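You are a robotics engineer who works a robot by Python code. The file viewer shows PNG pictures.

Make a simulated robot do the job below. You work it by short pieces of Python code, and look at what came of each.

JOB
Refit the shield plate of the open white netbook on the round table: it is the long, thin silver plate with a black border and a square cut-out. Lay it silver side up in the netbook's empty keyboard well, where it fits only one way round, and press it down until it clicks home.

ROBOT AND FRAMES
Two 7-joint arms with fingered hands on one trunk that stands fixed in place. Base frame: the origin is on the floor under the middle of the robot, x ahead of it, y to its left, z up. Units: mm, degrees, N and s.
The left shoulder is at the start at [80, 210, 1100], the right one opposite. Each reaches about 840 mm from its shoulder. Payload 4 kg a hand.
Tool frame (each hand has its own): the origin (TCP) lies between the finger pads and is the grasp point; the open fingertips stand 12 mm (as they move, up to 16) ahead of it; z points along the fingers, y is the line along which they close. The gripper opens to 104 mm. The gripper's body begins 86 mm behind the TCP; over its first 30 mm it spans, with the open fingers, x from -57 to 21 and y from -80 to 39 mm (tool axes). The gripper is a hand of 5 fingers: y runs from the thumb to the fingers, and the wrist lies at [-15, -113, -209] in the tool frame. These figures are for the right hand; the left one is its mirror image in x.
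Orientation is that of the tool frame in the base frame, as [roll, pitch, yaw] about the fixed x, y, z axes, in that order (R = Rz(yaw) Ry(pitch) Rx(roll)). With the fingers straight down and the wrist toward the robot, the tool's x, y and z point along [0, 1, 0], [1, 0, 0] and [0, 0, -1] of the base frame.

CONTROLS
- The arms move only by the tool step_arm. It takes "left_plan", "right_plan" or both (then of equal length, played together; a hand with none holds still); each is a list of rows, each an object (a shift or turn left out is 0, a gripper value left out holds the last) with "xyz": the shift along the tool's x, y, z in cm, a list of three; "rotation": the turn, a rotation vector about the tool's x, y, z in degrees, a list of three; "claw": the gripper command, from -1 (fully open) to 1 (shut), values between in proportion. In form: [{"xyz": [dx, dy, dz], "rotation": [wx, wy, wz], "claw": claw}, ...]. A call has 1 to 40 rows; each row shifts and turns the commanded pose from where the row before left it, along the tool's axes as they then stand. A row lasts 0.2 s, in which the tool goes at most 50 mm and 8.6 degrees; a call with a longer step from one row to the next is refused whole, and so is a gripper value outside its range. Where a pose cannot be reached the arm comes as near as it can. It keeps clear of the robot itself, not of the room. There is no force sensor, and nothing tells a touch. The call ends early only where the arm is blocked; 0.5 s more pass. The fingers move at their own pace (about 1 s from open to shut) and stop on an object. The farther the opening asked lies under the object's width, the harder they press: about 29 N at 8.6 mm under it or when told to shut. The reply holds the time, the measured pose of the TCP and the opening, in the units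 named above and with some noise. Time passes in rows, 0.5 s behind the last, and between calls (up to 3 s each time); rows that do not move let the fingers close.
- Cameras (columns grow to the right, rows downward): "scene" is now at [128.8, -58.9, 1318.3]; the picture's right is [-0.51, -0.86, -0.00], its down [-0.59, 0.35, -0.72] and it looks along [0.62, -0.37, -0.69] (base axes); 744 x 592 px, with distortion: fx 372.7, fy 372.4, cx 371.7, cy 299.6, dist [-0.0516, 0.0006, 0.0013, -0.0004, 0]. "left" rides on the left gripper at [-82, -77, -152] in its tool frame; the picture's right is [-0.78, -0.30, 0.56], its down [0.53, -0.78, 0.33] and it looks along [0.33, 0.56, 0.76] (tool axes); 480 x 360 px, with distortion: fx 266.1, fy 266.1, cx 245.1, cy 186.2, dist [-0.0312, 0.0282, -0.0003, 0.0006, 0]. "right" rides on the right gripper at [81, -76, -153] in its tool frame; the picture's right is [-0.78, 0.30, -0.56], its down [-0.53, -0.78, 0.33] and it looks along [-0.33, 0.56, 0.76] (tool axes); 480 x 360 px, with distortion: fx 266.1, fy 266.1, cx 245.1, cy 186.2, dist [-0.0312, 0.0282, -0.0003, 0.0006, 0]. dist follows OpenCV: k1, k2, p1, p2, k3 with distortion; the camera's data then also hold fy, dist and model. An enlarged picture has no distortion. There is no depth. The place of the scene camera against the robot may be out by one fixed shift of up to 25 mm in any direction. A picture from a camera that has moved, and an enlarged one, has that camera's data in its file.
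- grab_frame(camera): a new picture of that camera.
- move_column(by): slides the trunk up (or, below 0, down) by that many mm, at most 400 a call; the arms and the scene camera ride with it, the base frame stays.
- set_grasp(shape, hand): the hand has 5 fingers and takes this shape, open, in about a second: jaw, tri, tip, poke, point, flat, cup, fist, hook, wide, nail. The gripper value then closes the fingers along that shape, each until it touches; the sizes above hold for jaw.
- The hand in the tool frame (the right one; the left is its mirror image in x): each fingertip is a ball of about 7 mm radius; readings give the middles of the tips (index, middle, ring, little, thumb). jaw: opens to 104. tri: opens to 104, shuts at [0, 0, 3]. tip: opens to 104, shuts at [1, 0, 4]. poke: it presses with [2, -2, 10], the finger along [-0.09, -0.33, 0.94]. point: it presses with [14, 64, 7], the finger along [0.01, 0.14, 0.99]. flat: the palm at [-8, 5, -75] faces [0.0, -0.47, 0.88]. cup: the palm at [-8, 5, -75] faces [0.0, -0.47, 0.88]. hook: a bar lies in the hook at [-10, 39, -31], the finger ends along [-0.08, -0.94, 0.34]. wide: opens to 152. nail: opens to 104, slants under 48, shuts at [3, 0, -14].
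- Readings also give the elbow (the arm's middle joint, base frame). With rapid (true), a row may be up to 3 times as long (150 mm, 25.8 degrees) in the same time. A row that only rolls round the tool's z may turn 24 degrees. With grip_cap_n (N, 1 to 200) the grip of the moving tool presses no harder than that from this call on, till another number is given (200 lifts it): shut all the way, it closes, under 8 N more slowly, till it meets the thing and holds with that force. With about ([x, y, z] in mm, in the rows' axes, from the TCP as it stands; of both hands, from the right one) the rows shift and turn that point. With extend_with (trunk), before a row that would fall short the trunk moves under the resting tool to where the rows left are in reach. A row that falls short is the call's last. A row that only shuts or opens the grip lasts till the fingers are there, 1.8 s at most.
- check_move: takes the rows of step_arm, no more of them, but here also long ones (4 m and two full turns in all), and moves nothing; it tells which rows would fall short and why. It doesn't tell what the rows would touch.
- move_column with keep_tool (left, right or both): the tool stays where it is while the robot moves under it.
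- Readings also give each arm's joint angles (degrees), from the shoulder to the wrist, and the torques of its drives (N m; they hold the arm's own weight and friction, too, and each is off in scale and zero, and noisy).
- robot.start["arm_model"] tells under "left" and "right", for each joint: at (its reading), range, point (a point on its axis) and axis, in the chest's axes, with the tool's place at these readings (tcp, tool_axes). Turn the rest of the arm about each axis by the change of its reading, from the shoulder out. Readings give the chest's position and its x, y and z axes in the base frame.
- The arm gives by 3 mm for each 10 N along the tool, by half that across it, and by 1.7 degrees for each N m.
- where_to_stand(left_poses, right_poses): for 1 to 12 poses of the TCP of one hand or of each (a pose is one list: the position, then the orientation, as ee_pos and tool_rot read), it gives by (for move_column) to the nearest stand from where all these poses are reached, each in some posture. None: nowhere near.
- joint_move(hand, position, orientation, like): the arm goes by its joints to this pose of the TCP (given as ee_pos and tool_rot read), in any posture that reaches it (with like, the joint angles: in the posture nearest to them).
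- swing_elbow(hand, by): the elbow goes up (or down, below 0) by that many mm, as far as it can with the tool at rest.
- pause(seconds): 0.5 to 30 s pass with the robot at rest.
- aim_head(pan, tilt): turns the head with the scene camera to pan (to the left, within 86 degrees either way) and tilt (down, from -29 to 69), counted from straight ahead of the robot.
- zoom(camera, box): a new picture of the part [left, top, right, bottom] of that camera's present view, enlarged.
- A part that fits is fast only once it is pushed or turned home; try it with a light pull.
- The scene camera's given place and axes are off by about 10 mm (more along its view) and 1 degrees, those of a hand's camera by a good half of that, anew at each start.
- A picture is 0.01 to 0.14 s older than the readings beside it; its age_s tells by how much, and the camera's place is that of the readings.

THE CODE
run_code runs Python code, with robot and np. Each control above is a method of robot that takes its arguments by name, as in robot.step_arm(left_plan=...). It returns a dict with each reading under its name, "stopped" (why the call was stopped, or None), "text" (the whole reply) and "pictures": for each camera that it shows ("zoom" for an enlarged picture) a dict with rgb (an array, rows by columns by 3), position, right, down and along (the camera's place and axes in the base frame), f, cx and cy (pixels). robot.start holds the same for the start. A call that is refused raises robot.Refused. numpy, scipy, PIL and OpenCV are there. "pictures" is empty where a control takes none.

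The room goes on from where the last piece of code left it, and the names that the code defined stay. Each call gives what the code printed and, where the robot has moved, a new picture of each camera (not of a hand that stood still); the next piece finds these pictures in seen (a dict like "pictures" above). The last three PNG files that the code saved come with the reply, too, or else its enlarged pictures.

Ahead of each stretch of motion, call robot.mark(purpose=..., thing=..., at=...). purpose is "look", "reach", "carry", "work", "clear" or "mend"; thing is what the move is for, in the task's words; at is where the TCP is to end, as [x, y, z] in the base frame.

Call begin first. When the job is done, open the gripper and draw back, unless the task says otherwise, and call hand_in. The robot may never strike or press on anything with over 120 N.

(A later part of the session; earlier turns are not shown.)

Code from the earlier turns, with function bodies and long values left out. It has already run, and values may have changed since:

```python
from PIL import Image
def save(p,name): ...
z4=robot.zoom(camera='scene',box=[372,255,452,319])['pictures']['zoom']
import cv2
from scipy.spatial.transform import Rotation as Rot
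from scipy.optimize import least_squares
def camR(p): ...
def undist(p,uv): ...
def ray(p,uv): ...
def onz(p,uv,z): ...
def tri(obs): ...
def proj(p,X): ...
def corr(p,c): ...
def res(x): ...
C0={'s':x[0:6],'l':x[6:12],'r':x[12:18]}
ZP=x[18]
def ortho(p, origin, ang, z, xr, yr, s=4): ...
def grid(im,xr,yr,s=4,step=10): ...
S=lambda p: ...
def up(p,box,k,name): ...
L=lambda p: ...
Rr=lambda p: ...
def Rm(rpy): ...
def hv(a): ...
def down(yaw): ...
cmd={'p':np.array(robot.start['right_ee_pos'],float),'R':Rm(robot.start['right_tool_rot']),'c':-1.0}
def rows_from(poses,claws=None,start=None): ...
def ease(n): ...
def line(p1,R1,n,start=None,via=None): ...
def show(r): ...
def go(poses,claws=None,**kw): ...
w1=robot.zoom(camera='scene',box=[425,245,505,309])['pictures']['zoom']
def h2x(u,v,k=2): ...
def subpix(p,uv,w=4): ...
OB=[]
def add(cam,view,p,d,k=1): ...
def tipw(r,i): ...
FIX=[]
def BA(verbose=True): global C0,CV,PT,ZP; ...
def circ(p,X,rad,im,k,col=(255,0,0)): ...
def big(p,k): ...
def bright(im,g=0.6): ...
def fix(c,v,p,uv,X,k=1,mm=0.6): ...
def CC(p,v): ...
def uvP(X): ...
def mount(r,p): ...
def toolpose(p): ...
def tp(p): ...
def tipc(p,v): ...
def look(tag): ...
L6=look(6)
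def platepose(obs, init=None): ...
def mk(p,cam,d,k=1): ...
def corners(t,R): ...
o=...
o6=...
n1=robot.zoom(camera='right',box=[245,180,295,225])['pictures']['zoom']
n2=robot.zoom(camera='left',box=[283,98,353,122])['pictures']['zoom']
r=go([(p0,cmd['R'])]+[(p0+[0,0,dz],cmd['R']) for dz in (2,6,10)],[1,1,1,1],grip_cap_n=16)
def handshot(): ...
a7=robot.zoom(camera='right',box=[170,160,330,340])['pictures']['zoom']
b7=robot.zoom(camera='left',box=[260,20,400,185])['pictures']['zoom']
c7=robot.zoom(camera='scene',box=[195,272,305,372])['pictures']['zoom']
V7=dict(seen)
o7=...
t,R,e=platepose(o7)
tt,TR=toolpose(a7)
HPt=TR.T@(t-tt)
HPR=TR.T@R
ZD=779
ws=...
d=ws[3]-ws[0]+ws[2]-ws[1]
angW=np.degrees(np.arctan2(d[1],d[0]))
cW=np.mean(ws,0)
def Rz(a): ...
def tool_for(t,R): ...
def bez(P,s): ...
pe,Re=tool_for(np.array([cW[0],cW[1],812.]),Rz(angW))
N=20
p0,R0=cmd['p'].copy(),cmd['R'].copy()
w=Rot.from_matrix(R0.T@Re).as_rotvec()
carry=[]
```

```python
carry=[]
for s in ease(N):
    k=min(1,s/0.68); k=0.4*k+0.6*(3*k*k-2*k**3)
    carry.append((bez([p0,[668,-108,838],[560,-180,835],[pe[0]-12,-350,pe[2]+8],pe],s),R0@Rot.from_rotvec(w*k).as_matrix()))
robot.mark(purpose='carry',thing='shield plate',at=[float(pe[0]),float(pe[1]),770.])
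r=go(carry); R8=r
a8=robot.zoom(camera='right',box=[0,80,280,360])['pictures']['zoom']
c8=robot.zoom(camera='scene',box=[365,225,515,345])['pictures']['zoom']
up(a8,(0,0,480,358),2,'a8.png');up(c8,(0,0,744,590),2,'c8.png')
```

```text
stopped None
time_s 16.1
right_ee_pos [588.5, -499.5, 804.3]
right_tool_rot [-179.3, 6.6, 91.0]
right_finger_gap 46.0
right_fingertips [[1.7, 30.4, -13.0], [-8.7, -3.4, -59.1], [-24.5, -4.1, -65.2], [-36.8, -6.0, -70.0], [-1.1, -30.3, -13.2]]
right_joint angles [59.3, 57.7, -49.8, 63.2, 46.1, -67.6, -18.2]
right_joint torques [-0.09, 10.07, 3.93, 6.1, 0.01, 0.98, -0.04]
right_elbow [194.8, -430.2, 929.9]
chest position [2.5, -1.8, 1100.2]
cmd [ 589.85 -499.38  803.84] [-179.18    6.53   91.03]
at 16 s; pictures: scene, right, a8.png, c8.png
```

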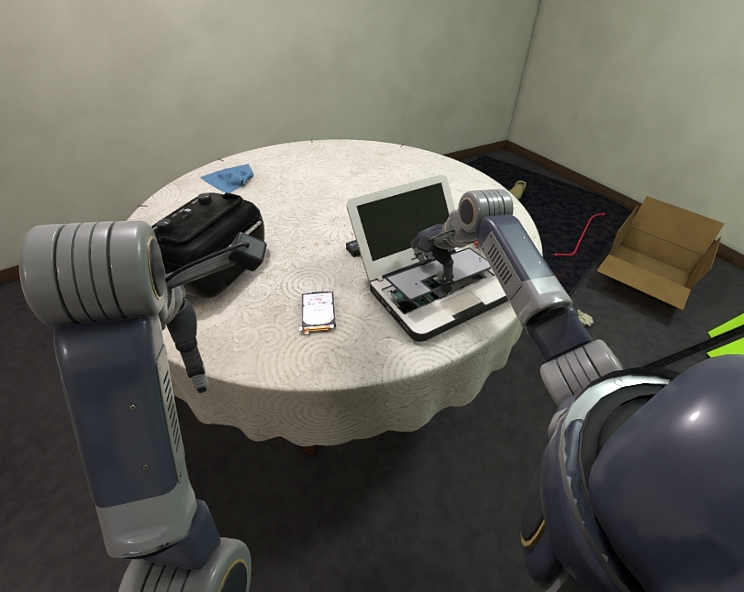

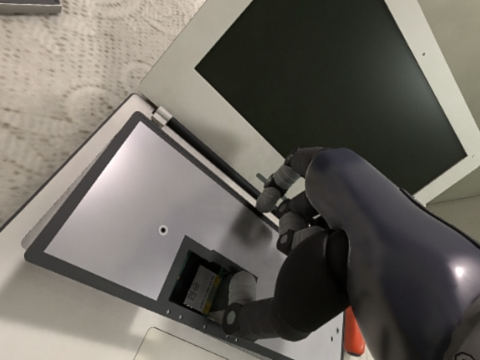

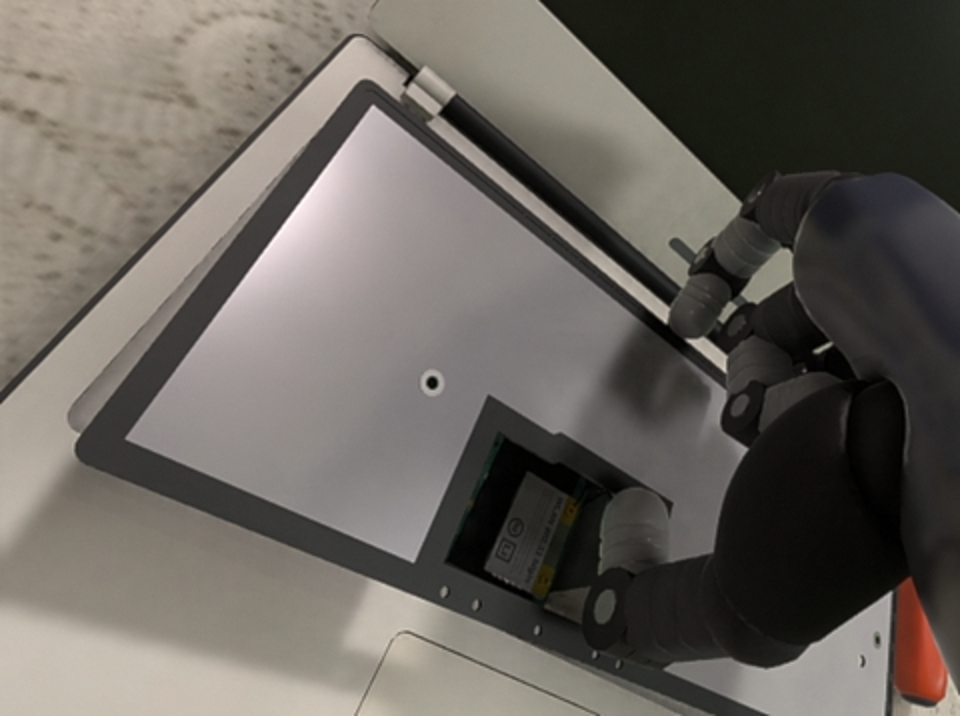

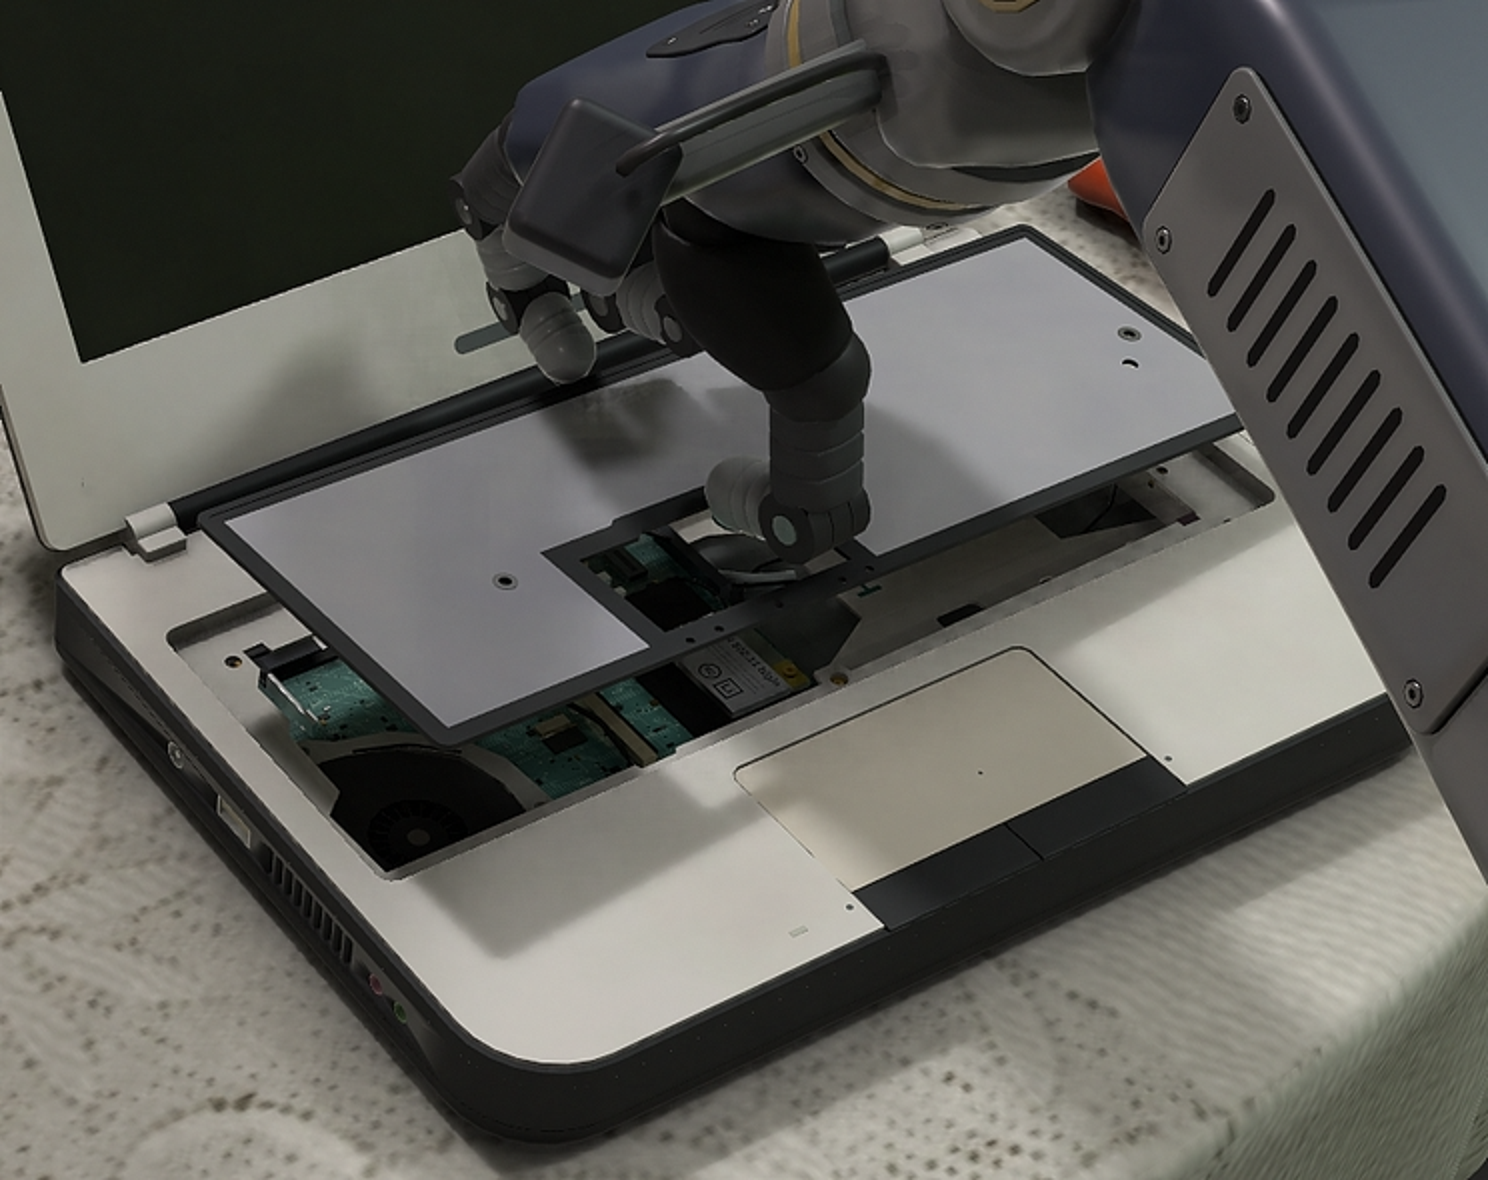

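```python
V8=dict(seen)
sA=robot.zoom(camera='scene',box=[366,262,446,326])['pictures']['zoom']
sB=robot.zoom(camera='scene',box=[428,243,508,307])['pictures']['zoom']
sC=robot.zoom(camera='scene',box=[410,280,490,344])['pictures']['zoom']
rA=robot.zoom(camera='right',box=[0,160,120,280])['pictures']['zoom']
rB=robot.zoom(camera='right',box=[95,55,215,165])['pictures']['zoom']
rC=robot.zoom(camera='right',box=[120,225,260,360])['pictures']['zoom']
rD=robot.zoom(camera='right',box=[285,285,385,360])['pictures']['zoom']
Image.fromarray(bright(np.vstack([np.hstack([big(rA,2),big(rB,2)]),np.hstack([big(rC,2),big(rD,2)])]),0.8)).save('r8.png')
Image.fromarray(bright(np.vstack([np.hstack([big(sA,1),big(sB,1)]),np.hstack([big(sC,1),big(z4,1)])]),0.8)).save('s8.png')
```

```text
at 16 s; pictures: r8.png, s8.png
```

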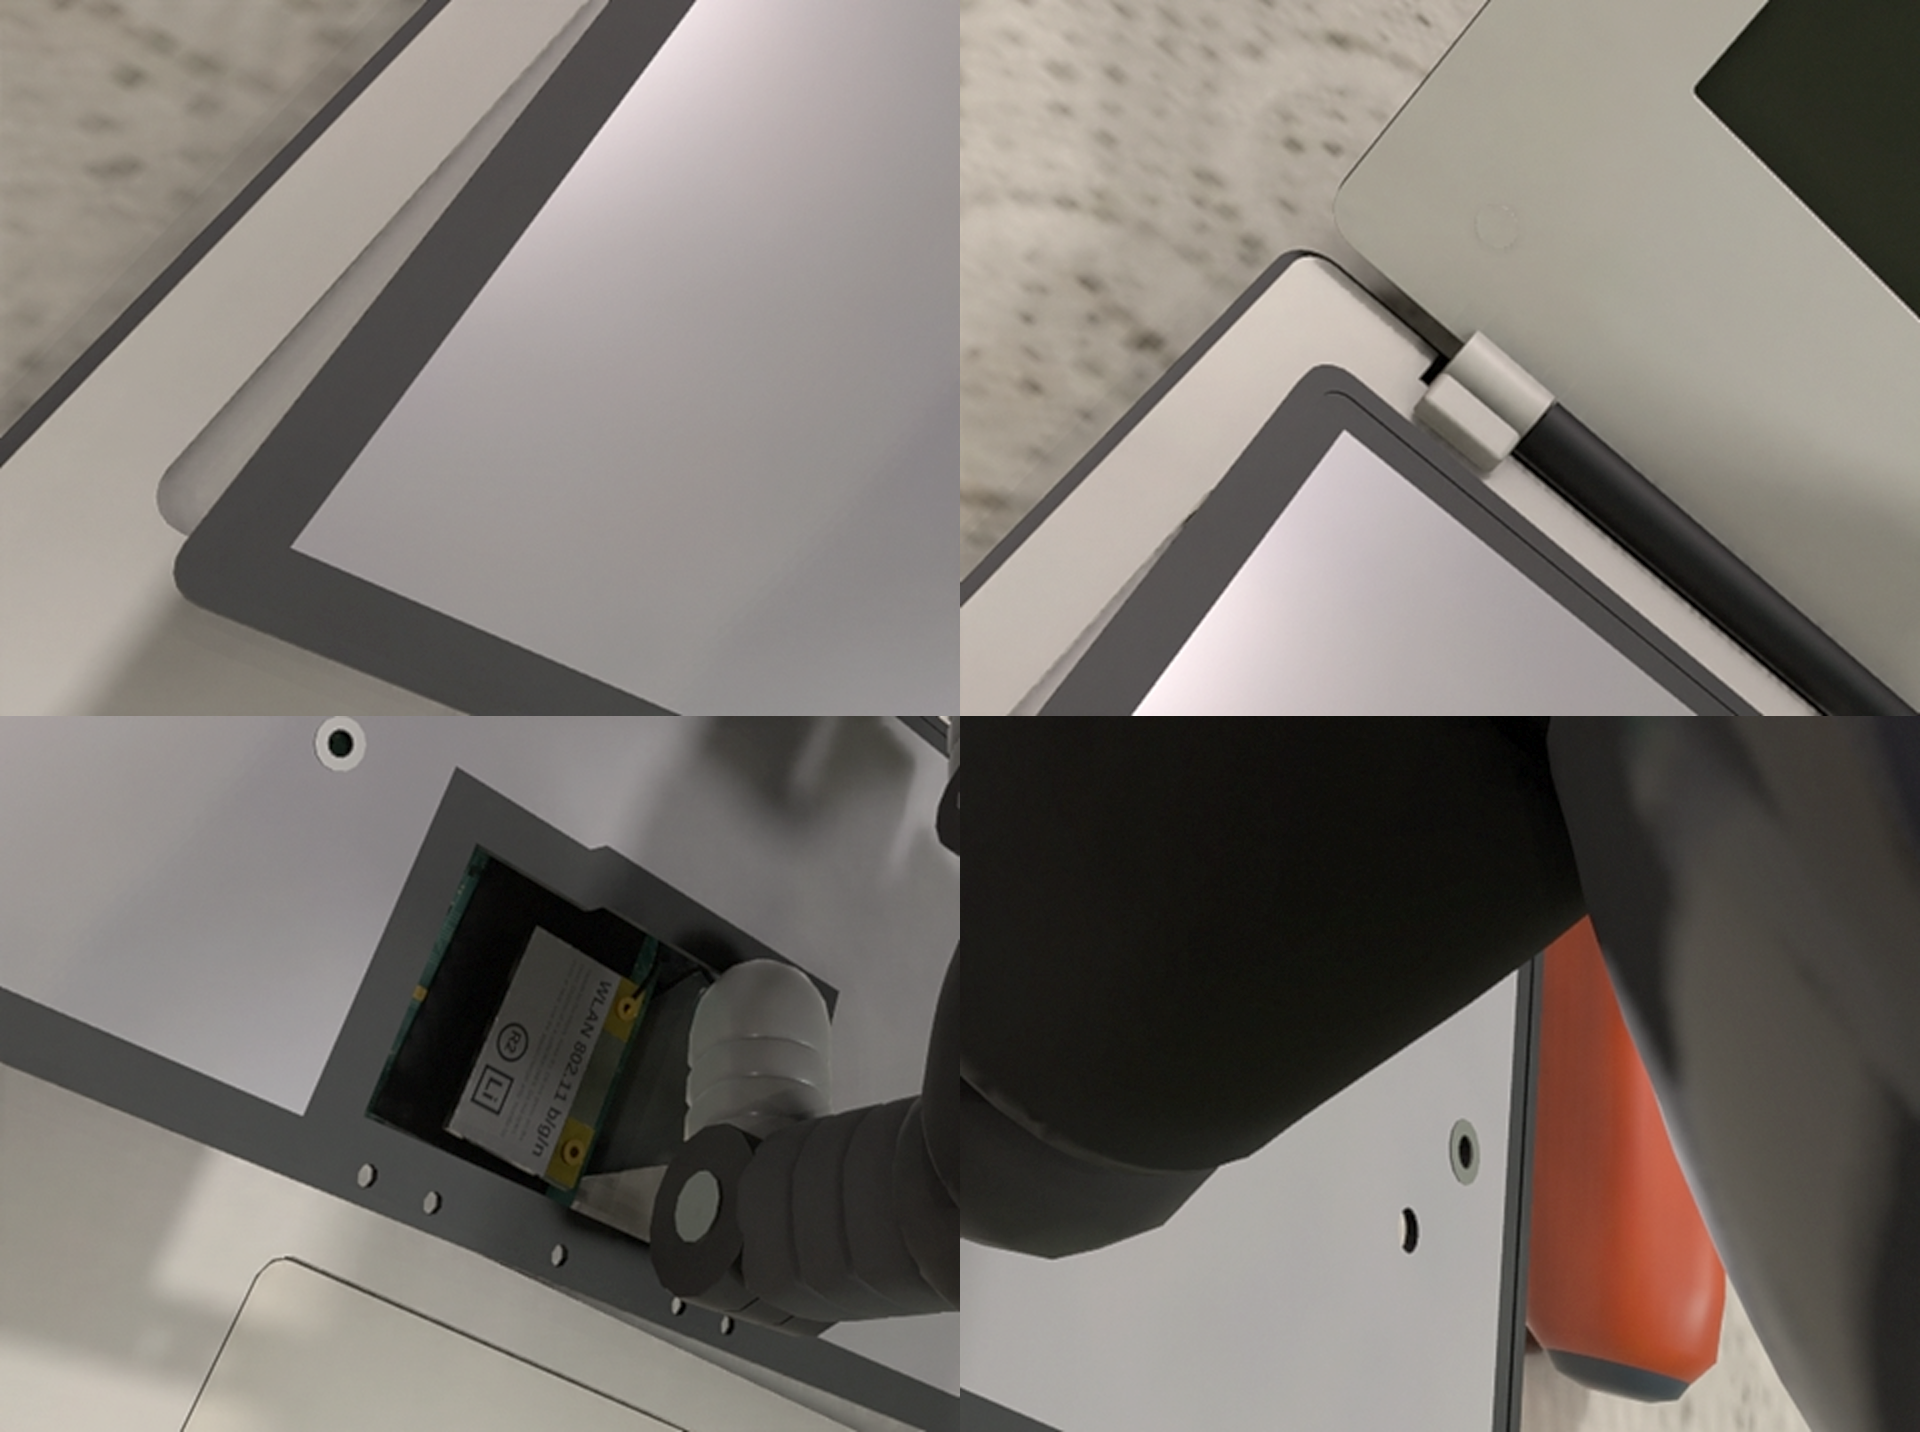

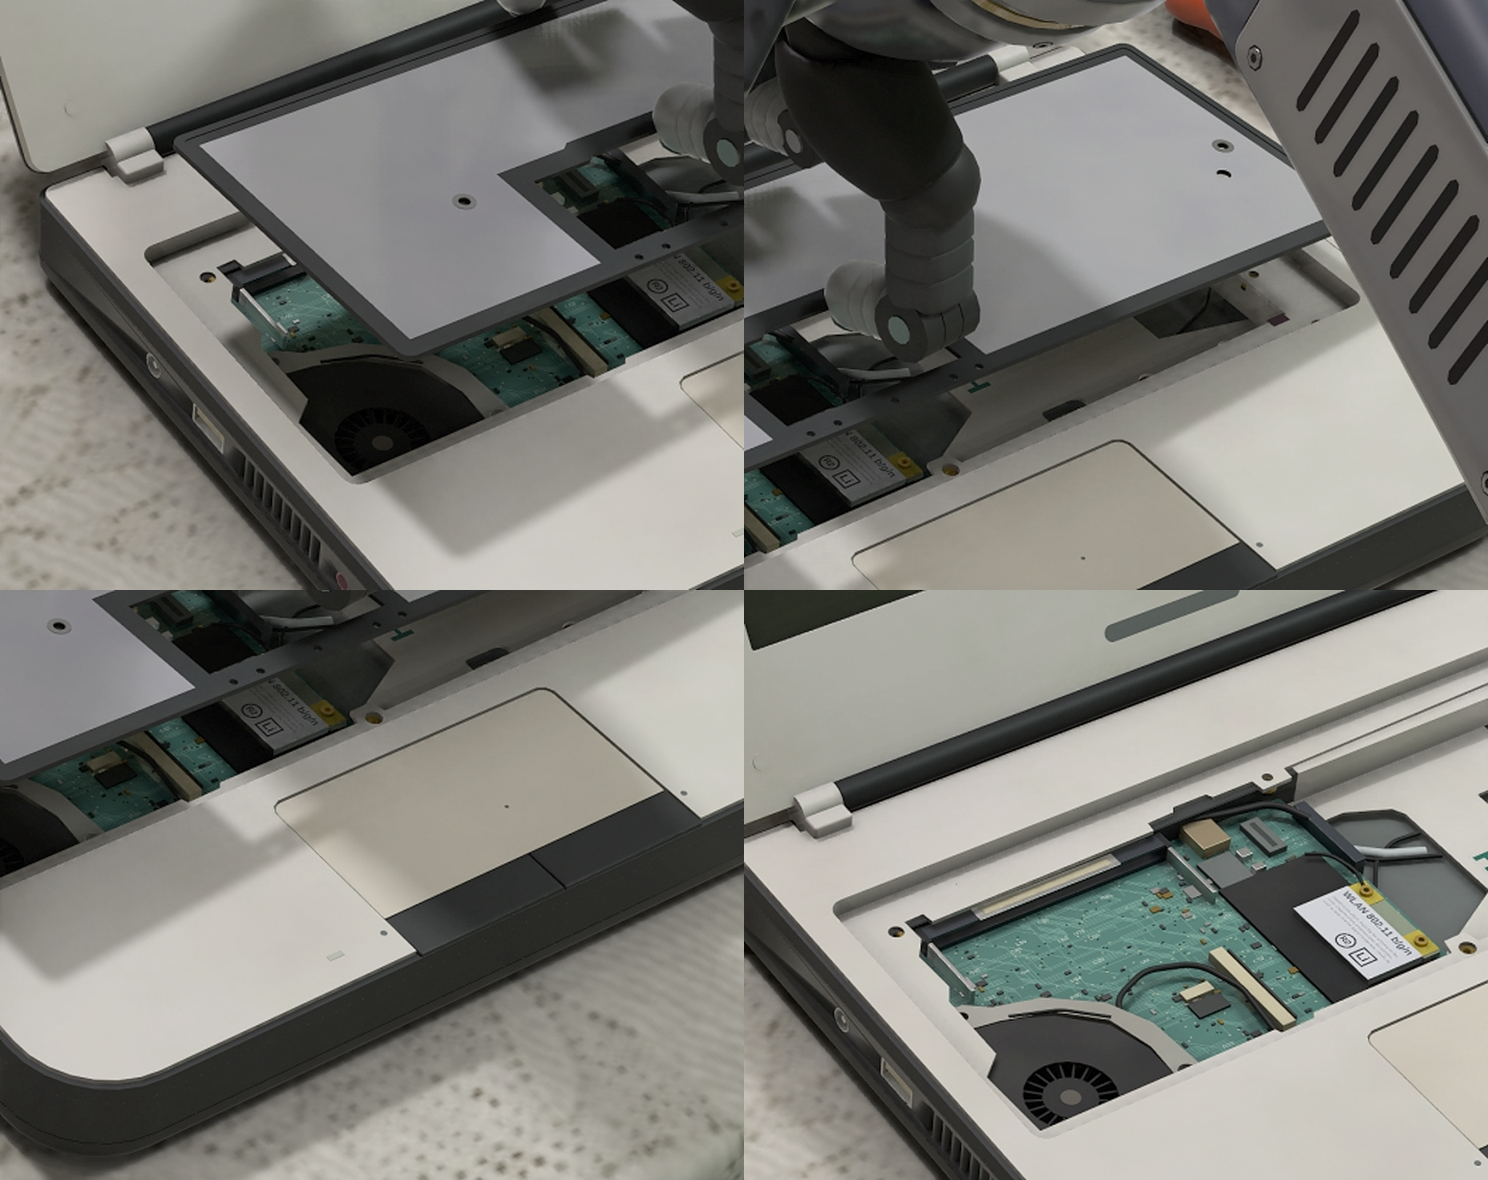

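```python
from scipy.ndimage import map_coordinates,gaussian_filter
def edgepts(p,a,b,k=1,mode='e',n=7,w=3):
    g=gaussian_filter(np.asarray(p['rgb'],float).mean(2),0.8)
    a=np.array(h2x(*a,k));b=np.array(h2x(*b,k)); d=(b-a)/np.linalg.norm(b-a); nn=np.array([-d[1],d[0]])
    ts=np.arange(-w,w+.01,0.1); out=[]; Ln=np.linalg.norm(b-a)/n/2
    for s in (np.arange(n)+.5)/n:
        c=a+(b-a)*s
        P=c+ts[:,None,None]*nn+np.linspace(-Ln,Ln,15)[None,:,None]*d
        pr=map_coordinates(g,[P[...,1],P[...,0]],order=3,mode='nearest').mean(1)
        i=np.argmax(np.abs(np.gradient(pr))) if mode=='e' else np.argmin(pr)
        if 1<i<len(ts)-2: out.append(c+ts[i]*nn)
    return out
LO=[]
def addl(v,p,lid,a,b,k=1,mode='e',n=5,w=3):
    e=edgepts(p,a,b,k,mode,n,w)
    for q in e: LO.append((v,p,q,lid))
    if len(e)<n: print(v,lid,len(e))
addl('r8',rA,'uL',(175,463),(580,12),2); addl('r8',rA,'uE',(5,462),(455,5),2); addl('r8',rB,'uE',(5,600),(320,268),2)
addl('r8',rC,'uT',(186,706),(252,568),2,'d'); addl('r8',rC,'vT',(300,546),(680,713),2,'d'); addl('r8',rC,'vF',(610,585),(845,710),2)
addl('s8',sA,'uL',(152,270),(335,470)); addl('s8',sA,'vF',(375,479),(720,335)); addl('s8',sA,'uE',(55,200),(380,575)); addl('s8',sA,'vB',(160,245),(235,218),n=2)
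addl('s8',sC,'uT',(282,228),(380,322),1,'d',w=2); addl('s8',sC,'vT',(290,206),(530,101),1,'d'); addl('s8',sB,'vF',(250,468),(600,310)); addl('s8',sB,'uR',(570,256),(610,290),n=2)
addl('s0',z4,'vB',(100,309),(735,74)); addl('s0',z4,'uL',(96,331),(280,535))
addl('s2',w1,'vB',(10,243),(395,98)); addl('s2',w1,'uR',(425,101),(640,274)); addl('s2',w1,'vF',(290,456),(635,293))
add('s','s0',z4,dict(wa=(622,300),wb=(677,351),wc=(549,317),wd=(601,351),we=(14,173),wf=(5,61)))
add('r','r8',rC,dict(wa=(628,291),wb=(573,437),wc=(537,210),wd=(512,326)),2); add('r','r8',rB,dict(we=(536,226),wf=(734,91)),2)
add('s','s8',sA,dict(wb=(735,286),wd=(658,287),we=(69,111),w0=(207,277),w1=(378,442)))
add('s','s8',sB,dict(wb=(161,462),w2=(206,469),w4=(515,544))); add('s','s8',sC,dict(wb=(328,123),w2=(373,128),w4=(684,203),w5=(384,343)))
PO=[]
def addp(v,p,d,k=1):
    for i,uv in d.items():
        uv=h2x(*uv,k)
        if i in('p3','p4','p5','p6','p8','p9'): uv=subpix(p,uv)
        PO.append((v,p,np.array(uv),i))
addp('r8',rA,dict(p4=(290,547)),2); addp('r8',rB,dict(p3=(383,430)),2); addp('r8',rC,dict(p0=(340,27),p5=(457,51),p6=(838,277),p1=(366,459),p2=(727,609)),2); addp('r8',rD,dict(p7=(505,436)),2)
addp('s8',sA,dict(p3=(199,146),p4=(409,340),p0=(464,201),p5=(497,174),p1=(638,257))); addp('s8',sB,dict(p8=(376,56),p7=(478,146),p2=(234,366),p1=(66,433)))
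LID=['uL','uR','vF','vB','uE','uT','vT']; L0=np.array([-126.5,126.5,-45,45,-138,-42,-53.])
def BA2():
    global C0,CV,PT,ZP,NB,PL
    ids=sorted(set(o[4] for o in OB)); views=sorted(set(o[1] for o in OB)|set(o[1] for o in FIX)|set(o[0] for o in PO)|set(o[0] for o in LO)); pv=sorted(set(o[0][1:] for o in PO))
    X0={i:PT[i] if i in PT else onz(*[(o[2],o[3]) for o in OB if o[4]==i][-1],770) for i in ids}
    nv=len(views); a=19+6*nv; b=a+3*len(ids); c=b+11
    def unpack(x): return {'s':x[0:6],'l':x[6:12],'r':x[12:18]},dict(zip(views,x[19:a].reshape(-1,6))),dict(zip(ids,x[a:b].reshape(-1,3))),x[b:c],dict(zip(pv,x[c:].reshape(-1,6)))
    def pj(q,X):
        Xc=(X-q['position'])@np.array([q['right'],q['down'],q['along']]).T
        return np.array([q['f']*Xc[0]/Xc[2]+q['cx'],q['f']*Xc[1]/Xc[2]+q['cy']])
    def res(x):
        C,V,P,nb,pl=unpack(x); r=[]; cache={}
        def cp(v,p):
            if id(p) not in cache: cache[id(p)]=corr(p,C[v[0]]+V[v])
            return cache[id(p)]
        for _,v,p,uv,i in OB: r+=list((pj(cp(v,p),P[i])-uv)/0.7)
        RN=Rot.from_euler('xyz',nb[1:4],degrees=True).as_matrix(); oN=np.array([572.5,-515.2,nb[0]]); lv=dict(zip(LID,nb[4:]))
        for v,p,uv,l in LO:
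            q=cp(v,p); d=q['right']*(uv[0]-q['cx'])/q['f']+q['down']*(uv[1]-q['cy'])/q['f']+q['along']
            s=((oN-q['position'])@RN[:,2])/(d@RN[:,2]); Y=RN.T@(q['position']+s*d-oN)
            r.append((Y[0 if l[0]=='u' else 1]-lv[l])/(0.9*s/q['f']))
        Rp={k:Rot.from_euler('xyz',pl[k][3:],degrees=True).as_matrix() for k in pl}
        cp0=(P['p8']+P['p3']+P['p9']+P['p4'])/4; dd=P['p8']-P['p3']+P['p9']-P['p4']; R00=Rz(np.degrees(np.arctan2(dd[1],dd[0])))
        for v,p,uv,i in PO: r+=list((pj(cp(v,p),pl[v[1:]][:3]+Rp[v[1:]]@(R00.T@(P[i]-cp0)))-uv)/0.7)
        for _,v,p,uv,X,sg in FIX: r+=list((pj(cp(v,p),X)-uv)/sg)
        r+=list(C['s'][:3]/16)+list(C['s'][3:]/0.7)
        for k in 'lr': r+=list(C[k][:3]/4)+list(C[k][3:]/0.4)
        for v in views: r+=list(V[v][:3]/0.25)+list(V[v][3:]/0.04)
        for i in ids:
            if i[0]=='p': r.append((P[i][2]-x[18])/0.2)
        for i in('w4','w5'): r.append(((P[i]-oN)@RN[:,2])/0.2)
        r+=[nb[1]/2,nb[2]/0.1]
        return np.array(r)
    x0=np.r_[C0['s'],C0['l'],C0['r'],ZP,np.zeros(6*nv),np.concatenate([X0[i] for i in ids]),779,0,0,-90.1,L0,np.concatenate([[572,-515,800,0,0,-90.] for k in pv])]
    sol=least_squares(res,x0,loss='soft_l1',x_scale='jac')
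    C0,CV,PT,NB,PL=unpack(sol.x); ZP=sol.x[18]; sd=np.sqrt(np.diag(np.linalg.inv(sol.jac.T@sol.jac)))
    print(C0,ZP,sol.cost,len(sol.fun)); print('NB',NB,sd[b:c]); print('PL',PL,sd[c:])
    e=sol.fun[:2*len(OB)].reshape(-1,2)*0.7
    print([(o[1],o[4],np.round(q,1)) for o,q in zip(OB,e) if np.linalg.norm(q)>1.5])
    e=sol.fun[2*len(OB):2*len(OB)+len(LO)]
    dd={}
    for o,q in zip(LO,e): dd.setdefault((o[0],o[3]),[]).append(round(float(q),1))
    print(dd)
    e=sol.fun[2*len(OB)+len(LO):][:2*len(PO)].reshape(-1,2)*0.7
    print([(o[0],o[3],np.round(q,1)) for o,q in zip(PO,e) if np.linalg.norm(q)>1.2])
    print({i:PT[i] for i in ids if i[0]=='w'}, {v:CV[v] for v in views if v[1:] in pv})
BA2()
```

```text
r8 uE 4
r8 vF 4
s8 vF 2
s8 uE 4
s8 vB 0
s8 vF 2
s0 vB 3
s2 vB 2
s2 vF 4
{'s': array([  7.74,   8.11, -13.23,   0.03,   0.52,  -0.46]), 'l': array([-9.41,  7.73,  0.69, -0.2 , -0.07,  0.02]), 'r': array([-1.67, -5.41, -3.68,  0.19,  0.71, -0.13])} 751.5832267609394 163.1005126596931 542
NB [ 778.01    0.16    0.15  -89.99 -127.62  127.2   -44.19   46.21 -136.54  -44.31  -52.7 ] [1.04 0.18 0.1  0.09 0.57 1.07 0.67 0.82 0.55 0.71 0.65]
PL {'8': array([ 571.15, -515.81,  810.49,   -1.33,    4.45,  -87.25])} [0.71 0.81 0.98 0.17 0.09 0.11]
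[('l0', 'p4', array([-2.1, -0.4])), ('s0', 'w1', array([-2.1, -0.5])), ('r1', 'p2', array([-0.4, -1.5])), ('s3', 'p2', array([ 0.6, -1.8])), ('l4', 'p6', array([ 1.3, -6. ])), ('s8', 'we', array([ 0.1, -2.1])), ('s8', 'wb', array([-0.2, -2.3]))]
{('r8', 'uL'): [-0.1, -0.1, -0.1, 0.0, 0.1], ('r8', 'uE'): [-0.1, -0.0, -0.0, 0.0, -0.1, -0.1, -0.0, -0.1, -0.1], ('r8', 'uT'): [-0.3, -0.3, -0.4, -0.3, -0.3], ('r8', 'vT'): [-0.0, 0.1, 0.0, 0.1, 0.1], ('r8', 'vF'): [5.2, 6.6, -0.4, -0.3], ('s8', 'uL'): [0.1, -0.1, 0.1, 0.1, 0.1], ('s8', 'vF'): [0.5, 0.4, 0.3, 0.2], ('s8', 'uE'): [0.1, 0.2, 0.2, 0.1], ('s8', 'uT'): [0.1, 0.4, 0.4, 0.4, 0.3], ('s8', 'vT'): [-0.1, -0.1, -0.0, -0.0, 0.0], ('s8', 'uR'): [-0.1, -0.1], ('s0', 'vB'): [0.5, -13.0, -18.7], ('s0', 'uL'): [-0.1, -0.0, -0.1, 0.0, -0.0], ('s2', 'vB'): [1.3, 1.4], ('s2', 'uR'): [0.0, -0.0, 0.1, 0.0, 0.1], ('s2', 'vF'): [-16.5, -15.4, -8.7, 0.5]}
[('s8', 'p8', array([ 3.7, -0.5]))]
{'w0': array([ 607.42, -400.37,  773.01]), 'w1': array([ 543.1 , -405.76,  770.76]), 'w2': array([ 533.38, -513.28,  775.1 ]), 'w4': array([ 475.67, -557.11,  777.63]), 'w5': array([ 475.16, -468.09,  777.84]), 'wa': array([ 566.53, -510.23,  769.13]), 'wb': array([ 545.21, -510.37,  769.21]), 'wc': array([ 569.36, -489.95,  770.45]), 'wd': array([ 554.15, -494.23,  769.35]), 'we': array([ 658.06, -392.  ,  791.85]), 'wf': array([ 673.77, -398.52,  813.16])} {'r8': array([ 0.24,  0.16,  0.04, -0.03,  0.  , -0.01]), 's8': array([0.01, 0.09, 0.01, 0.  , 0.  , 0.01])}
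at 16 s; pictures: none, as the robot has not moved
```

```python
PM3={i:Rz(-np.degrees(np.arctan2(*(PT['p8']-PT['p3']+PT['p9']-PT['p4'])[1::-1])))@(PT[i]-(PT['p8']+PT['p3']+PT['p9']+PT['p4'])/4) for i in PT if i[0]=='p'}
ini=(PL['8'][:3],Rm(PL['8'][3:]))
oa=mk(a8,'r',dict(p0=(432,382),p5=(489,394),p6=(674,503),p1=(444,592),p3=(374,104),p4=(124,438),p7=(877,639),p2=(618,664)),2)
ob=[(corr(p,C0['r']),uv,i) for v,p,uv,i in PO if v=='r8']
oc=[(corr(p,C0['s']),uv,i) for v,p,uv,i in PO if v=='s8']
for oo in(oa,ob,oc):
    t,R,e=platepose(oo,ini); print(t,Rot.from_matrix(R).as_euler('xyz',degrees=True),e)
def nbw(u,v,z=0): return np.array([572.5,-515.2,NB[0]])+Rm(NB[1:4])@np.array([u,v,z])
def addm(v,p,lid,a,b,mode='e',n=5,w=2.5):
    lv=dict(zip(LID,NB[4:]))[lid]; q=CC(p,v)
    A,B=(nbw(lv,a),nbw(lv,b)) if lid[0]=='u' else (nbw(a,lv),nbw(b,lv))
    addl(v,p,lid,proj(q,A)[0],proj(q,B)[0],1,mode,n,w)
def drawnb(p,v,k,plate=None):
    im=bright(big(p,k),0.8); q=CC(p,v); uL,uR,vF,vB=NB[4:8]
    for A,B in(((uL,vF),(uR,vF)),((uR,vF),(uR,vB)),((uR,vB),(uL,vB)),((uL,vB),(uL,vF))):
        n=int(np.hypot(A[0]-B[0],A[1]-B[1])/3)
        for s in np.linspace(0,1,n):
            w=proj(q,nbw(A[0]+(B[0]-A[0])*s,A[1]+(B[1]-A[1])*s))[0]
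            if abs(w).max()<3000: cv2.circle(im,(int(round((w[0]+.5)*k-.5)),int(round((w[1]+.5)*k-.5))),1,(255,0,0),-1)
    return im
Image.fromarray(np.hstack([drawnb(z4,'s0',1.3),drawnb(w1,'s2',1.3)])).save('o8.png')
```

```text
[ 571.32 -515.37  810.18] [ -1.04   4.55 -87.21] 0.4782681846226702
[ 571.25 -515.54  810.42] [ -1.14   4.41 -87.22] 0.11893088914986653
[ 571.28 -515.58  810.57] [ -1.33   4.52 -87.16] 0.6952834969689968
at 16 s; pictures: o8.png
```

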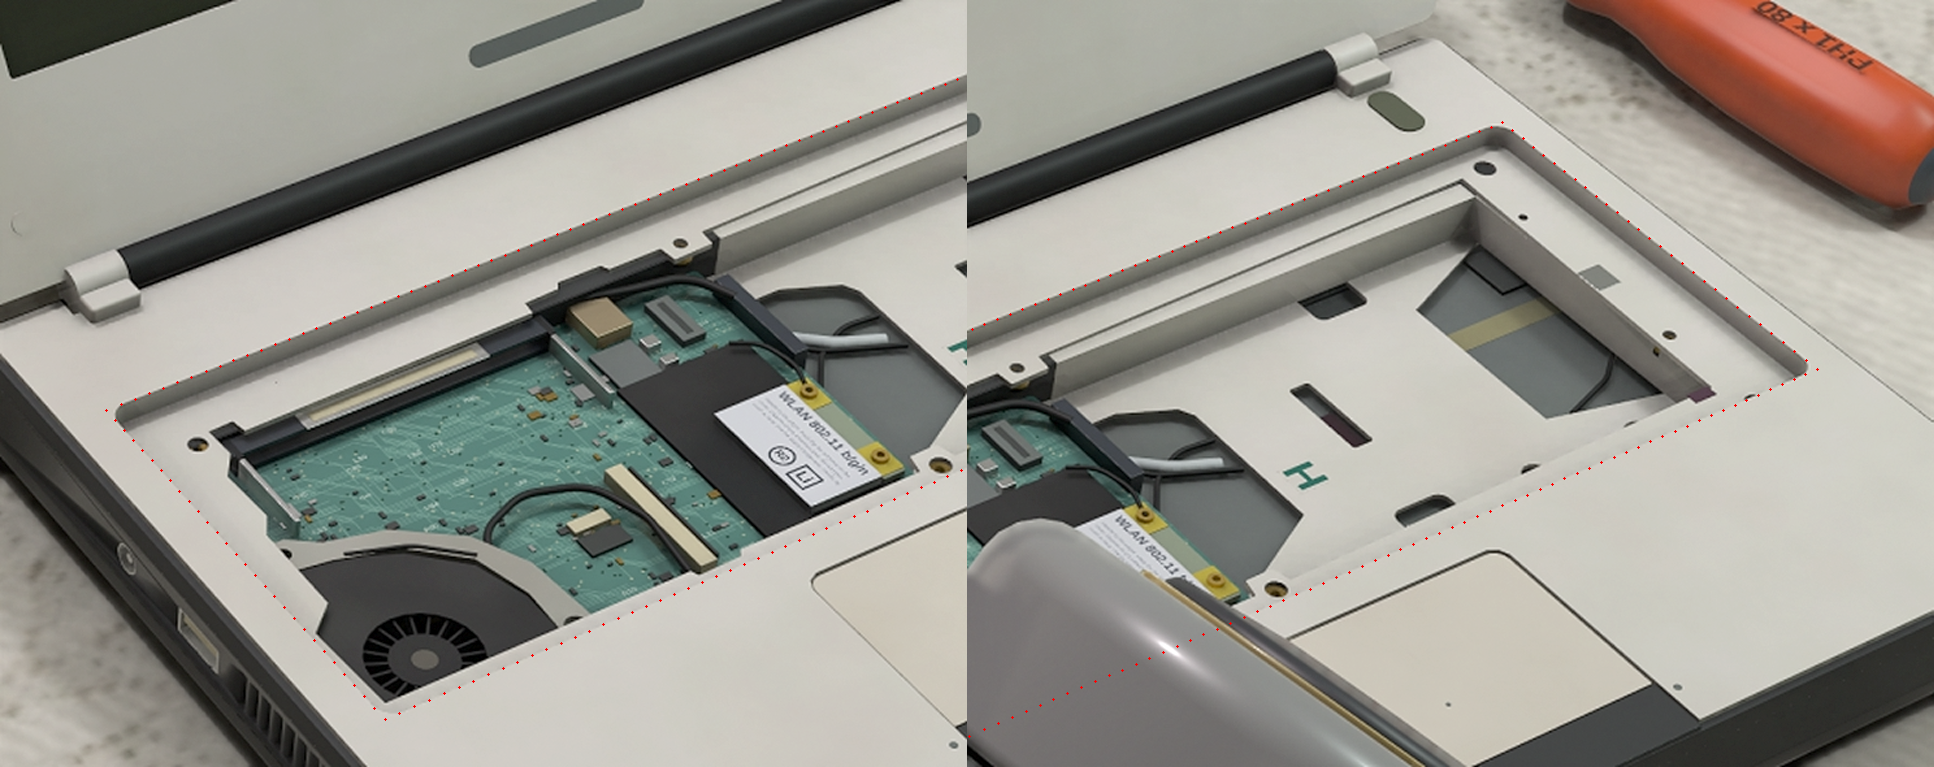

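```python
LO[:]=[o for o in LO if o[3] not in('vF','vB')]
addm('s0',z4,'vB',-120,20);addm('s2',w1,'vB',10,118);addm('s8',sA,'vB',-122,-102,n=2)
addm('s8',sA,'vF',-118,-25);addm('s8',sB,'vF',10,118);addm('r8',rC,'vF',5,25,n=2)
OB[:]=[o for o in OB if (o[1],o[4]) not in(('l4','p6'),('s8','we'),('s8','wb'),('l0','p4'))]
PO[:]=[o for o in PO if (o[0],o[3])!=('s8','p8')]
BA2()
print(tp(rA),cmd['p'])
def wellframe():
    return nbw((NB[4]+NB[5])/2,(NB[6]+NB[7])/2),Rz(NB[3])
def inwell(t,R):
    o,W=wellframe(); return W.T@(t-o),Rot.from_matrix(W.T@R).as_euler('xyz',degrees=True),(corners(t,R)-o)@W
def cmd_for(t,R,pos,rpy):
    o,W=wellframe(); t2=o+W@np.array(pos,float); R2=W@Rm(rpy); D=R2@R.T
    return t2+D@(cmd['p']-t),D@cmd['R']
t,R=PL['8'][:3],Rm(PL['8'][3:]); print(inwell(t,R))
p1,Q1=cmd_for(t,R,[0,0,8.0],[2.5,0.3,0]); print(p1,Rot.from_matrix(Q1).as_euler('xyz',degrees=True))
```

```text
{'s': array([  8.06,   7.89, -13.26,   0.01,   0.5 ,  -0.47]), 'l': array([-8.77,  7.51,  0.21, -0.25, -0.17,  0.  ]), 'r': array([-1.75, -5.42, -3.72,  0.19,  0.73, -0.13])} 751.5808615317999 57.77508308496684 535
NB [ 778.14    0.07    0.09  -90.   -127.63  126.86  -44.21   46.27 -136.55  -44.39  -52.75] [1.02 0.18 0.09 0.09 0.56 1.05 0.65 0.77 0.54 0.7  0.64]
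PL {'8': array([ 571.16, -515.89,  810.61,   -1.26,    4.37,  -87.26])} [0.69 0.79 0.97 0.18 0.09 0.11]
[('s0', 'w1', array([-2.1, -0.6])), ('r1', 'p2', array([-0.5, -1.6])), ('s3', 'p2', array([ 0.6, -1.8]))]
{('r8', 'uL'): [-0.1, -0.0, -0.0, 0.1, 0.2], ('r8', 'uE'): [-0.0, 0.0, 0.0, 0.0, -0.1, -0.1, -0.1, -0.1, -0.1], ('r8', 'uT'): [-0.3, -0.2, -0.3, -0.3, -0.3], ('r8', 'vT'): [0.3, 0.4, 0.3, 0.4, 0.3], ('s8', 'uL'): [-0.0, -0.2, 0.0, 0.1, 0.0], ('s8', 'uE'): [0.0, 0.2, 0.2, 0.2], ('s8', 'uT'): [0.1, 0.4, 0.3, 0.4, 0.3], ('s8', 'vT'): [-0.4, -0.3, -0.3, -0.3, -0.2], ('s8', 'uR'): [-0.0, -0.0], ('s0', 'uL'): [0.0, 0.1, -0.0, 0.0, -0.0], ('s2', 'uR'): [0.1, -0.0, 0.0, -0.1, -0.0], ('s0', 'vB'): [-0.0, 0.0, 0.0, 0.1, 0.1], ('s2', 'vB'): [-0.2, -0.1, 0.1, 0.0, 0.1], ('s8', 'vB'): [-0.2, -0.0], ('s8', 'vF'): [0.1, 0.1, 0.1, 0.2, 0.3, -0.2, -0.1, -0.1, -0.0, -0.0], ('r8', 'vF'): [-0.3, -0.3]}
[]
{'w0': array([ 607.44, -400.4 ,  772.92]), 'w1': array([ 543.08, -405.78,  770.75]), 'w2': array([ 533.44, -513.35,  775.  ]), 'w4': array([ 475.47, -556.85,  777.95]), 'w5': array([ 475.02, -467.97,  778.09]), 'wa': array([ 566.64, -510.38,  768.92]), 'wb': array([ 545.26, -510.27,  769.17]), 'wc': array([ 569.47, -490.08,  770.24]), 'wd': array([ 554.21, -494.3 ,  769.26]), 'we': array([ 657.92, -392.  ,  792.13]), 'wf': array([ 673.72, -398.51,  813.21])} {'r8': array([ 0.28,  0.14,  0.04, -0.03,  0.01, -0.01]), 's8': array([ 0.02,  0.08,  0.02, -0.  ,  0.  , -0.01])}
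(array([ 587.09, -497.19,  803.86]), array([-179.28,    6.7 ,   91.14])) [ 589.85 -499.38  803.84]
(array([ 1.07, -2.38, 32.47]), array([-1.26,  4.37,  2.74]), array([[-126.29,   35.57,   41.09],
       [-121.94,  -52.3 ,   43.02],
       [ 128.44,  -40.33,   23.84],
       [ 124.09,   47.54,   21.92]]))
[ 593.48 -499.74  779.57] [176.87  10.47  87.55]
at 16 s; pictures: none, as the robot has not moved
```

```python
r=go(line(p1,Q1,7)); R9=r
def blob(p,uv,rad):
    # centre of a round hole by radial symmetry (template of its own point reflection)
    g=cv2.cvtColor(np.ascontiguousarray(p['rgb']).astype(np.uint8),cv2.COLOR_RGB2GRAY).astype(np.float32)
    c=np.array(uv,float); n=int(rad)
    for it in range(3):
        A=cv2.getRectSubPix(g,(2*n+1,2*n+1),tuple(map(float,c)))[::-1,::-1].copy(); B=cv2.getRectSubPix(g,(2*n+9,2*n+9),tuple(map(float,c)))
        m=cv2.matchTemplate(B,A,cv2.TM_CCOEFF_NORMED); j,i=np.unravel_index(m.argmax(),m.shape); c=c+np.array([i-4,j-4])/2
    return c
def shots(tag):
    Z={}
    Z['rA']=robot.zoom(camera='right',box=[0,170,130,290])['pictures']['zoom']
    Z['rB']=robot.zoom(camera='right',box=[90,80,210,180])['pictures']['zoom']
    Z['rC']=robot.zoom(camera='right',box=[130,215,280,360])['pictures']['zoom']
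    Z['rD']=robot.zoom(camera='right',box=[270,285,370,360])['pictures']['zoom']
    Z['sA']=robot.zoom(camera='scene',box=[370,262,450,326])['pictures']['zoom']
    Z['sB']=robot.zoom(camera='scene',box=[428,243,508,307])['pictures']['zoom']
    Image.fromarray(bright(np.vstack([np.hstack([big(Z['rA'],2),big(Z['rB'],2)]),np.hstack([big(Z['rC'],2),big(Z['rD'],2)])]),0.8)).save(f'r{tag}.png')
    Image.fromarray(bright(np.hstack([big(Z['sA'],1),big(Z['sB'],1)]),0.8)).save(f's{tag}.png')
    return Z
Z9=shots(9); print(tp(Z9['rA']))
```

```text
stopped None
time_s 17.9
right_ee_pos [593.0, -499.8, 781.6]
right_tool_rot [176.9, 10.1, 87.5]
right_finger_gap 46.0
right_fingertips [[1.7, 30.4, -13.0], [-8.7, -3.4, -59.1], [-24.5, -4.1, -65.2], [-36.8, -6.0, -70.0], [0.9, -30.3, -14.1]]
right_joint angles [60.3, 52.5, -51.4, 66.4, 38.5, -60.8, -14.2]
right_joint torques [0.17, 9.59, 3.89, 6.54, -0.13, 1.03, -0.03]
right_elbow [181.2, -417.2, 911.0]
chest position [2.6, -1.8, 1100.2]
cmd [ 593.48 -499.74  779.57] [176.87  10.47  87.55]
(array([ 591.99, -499.02,  779.8 ]), array([176.85,  10.13,  87.51]))
at 18 s; pictures: scene, right, r9.png, s9.png
```

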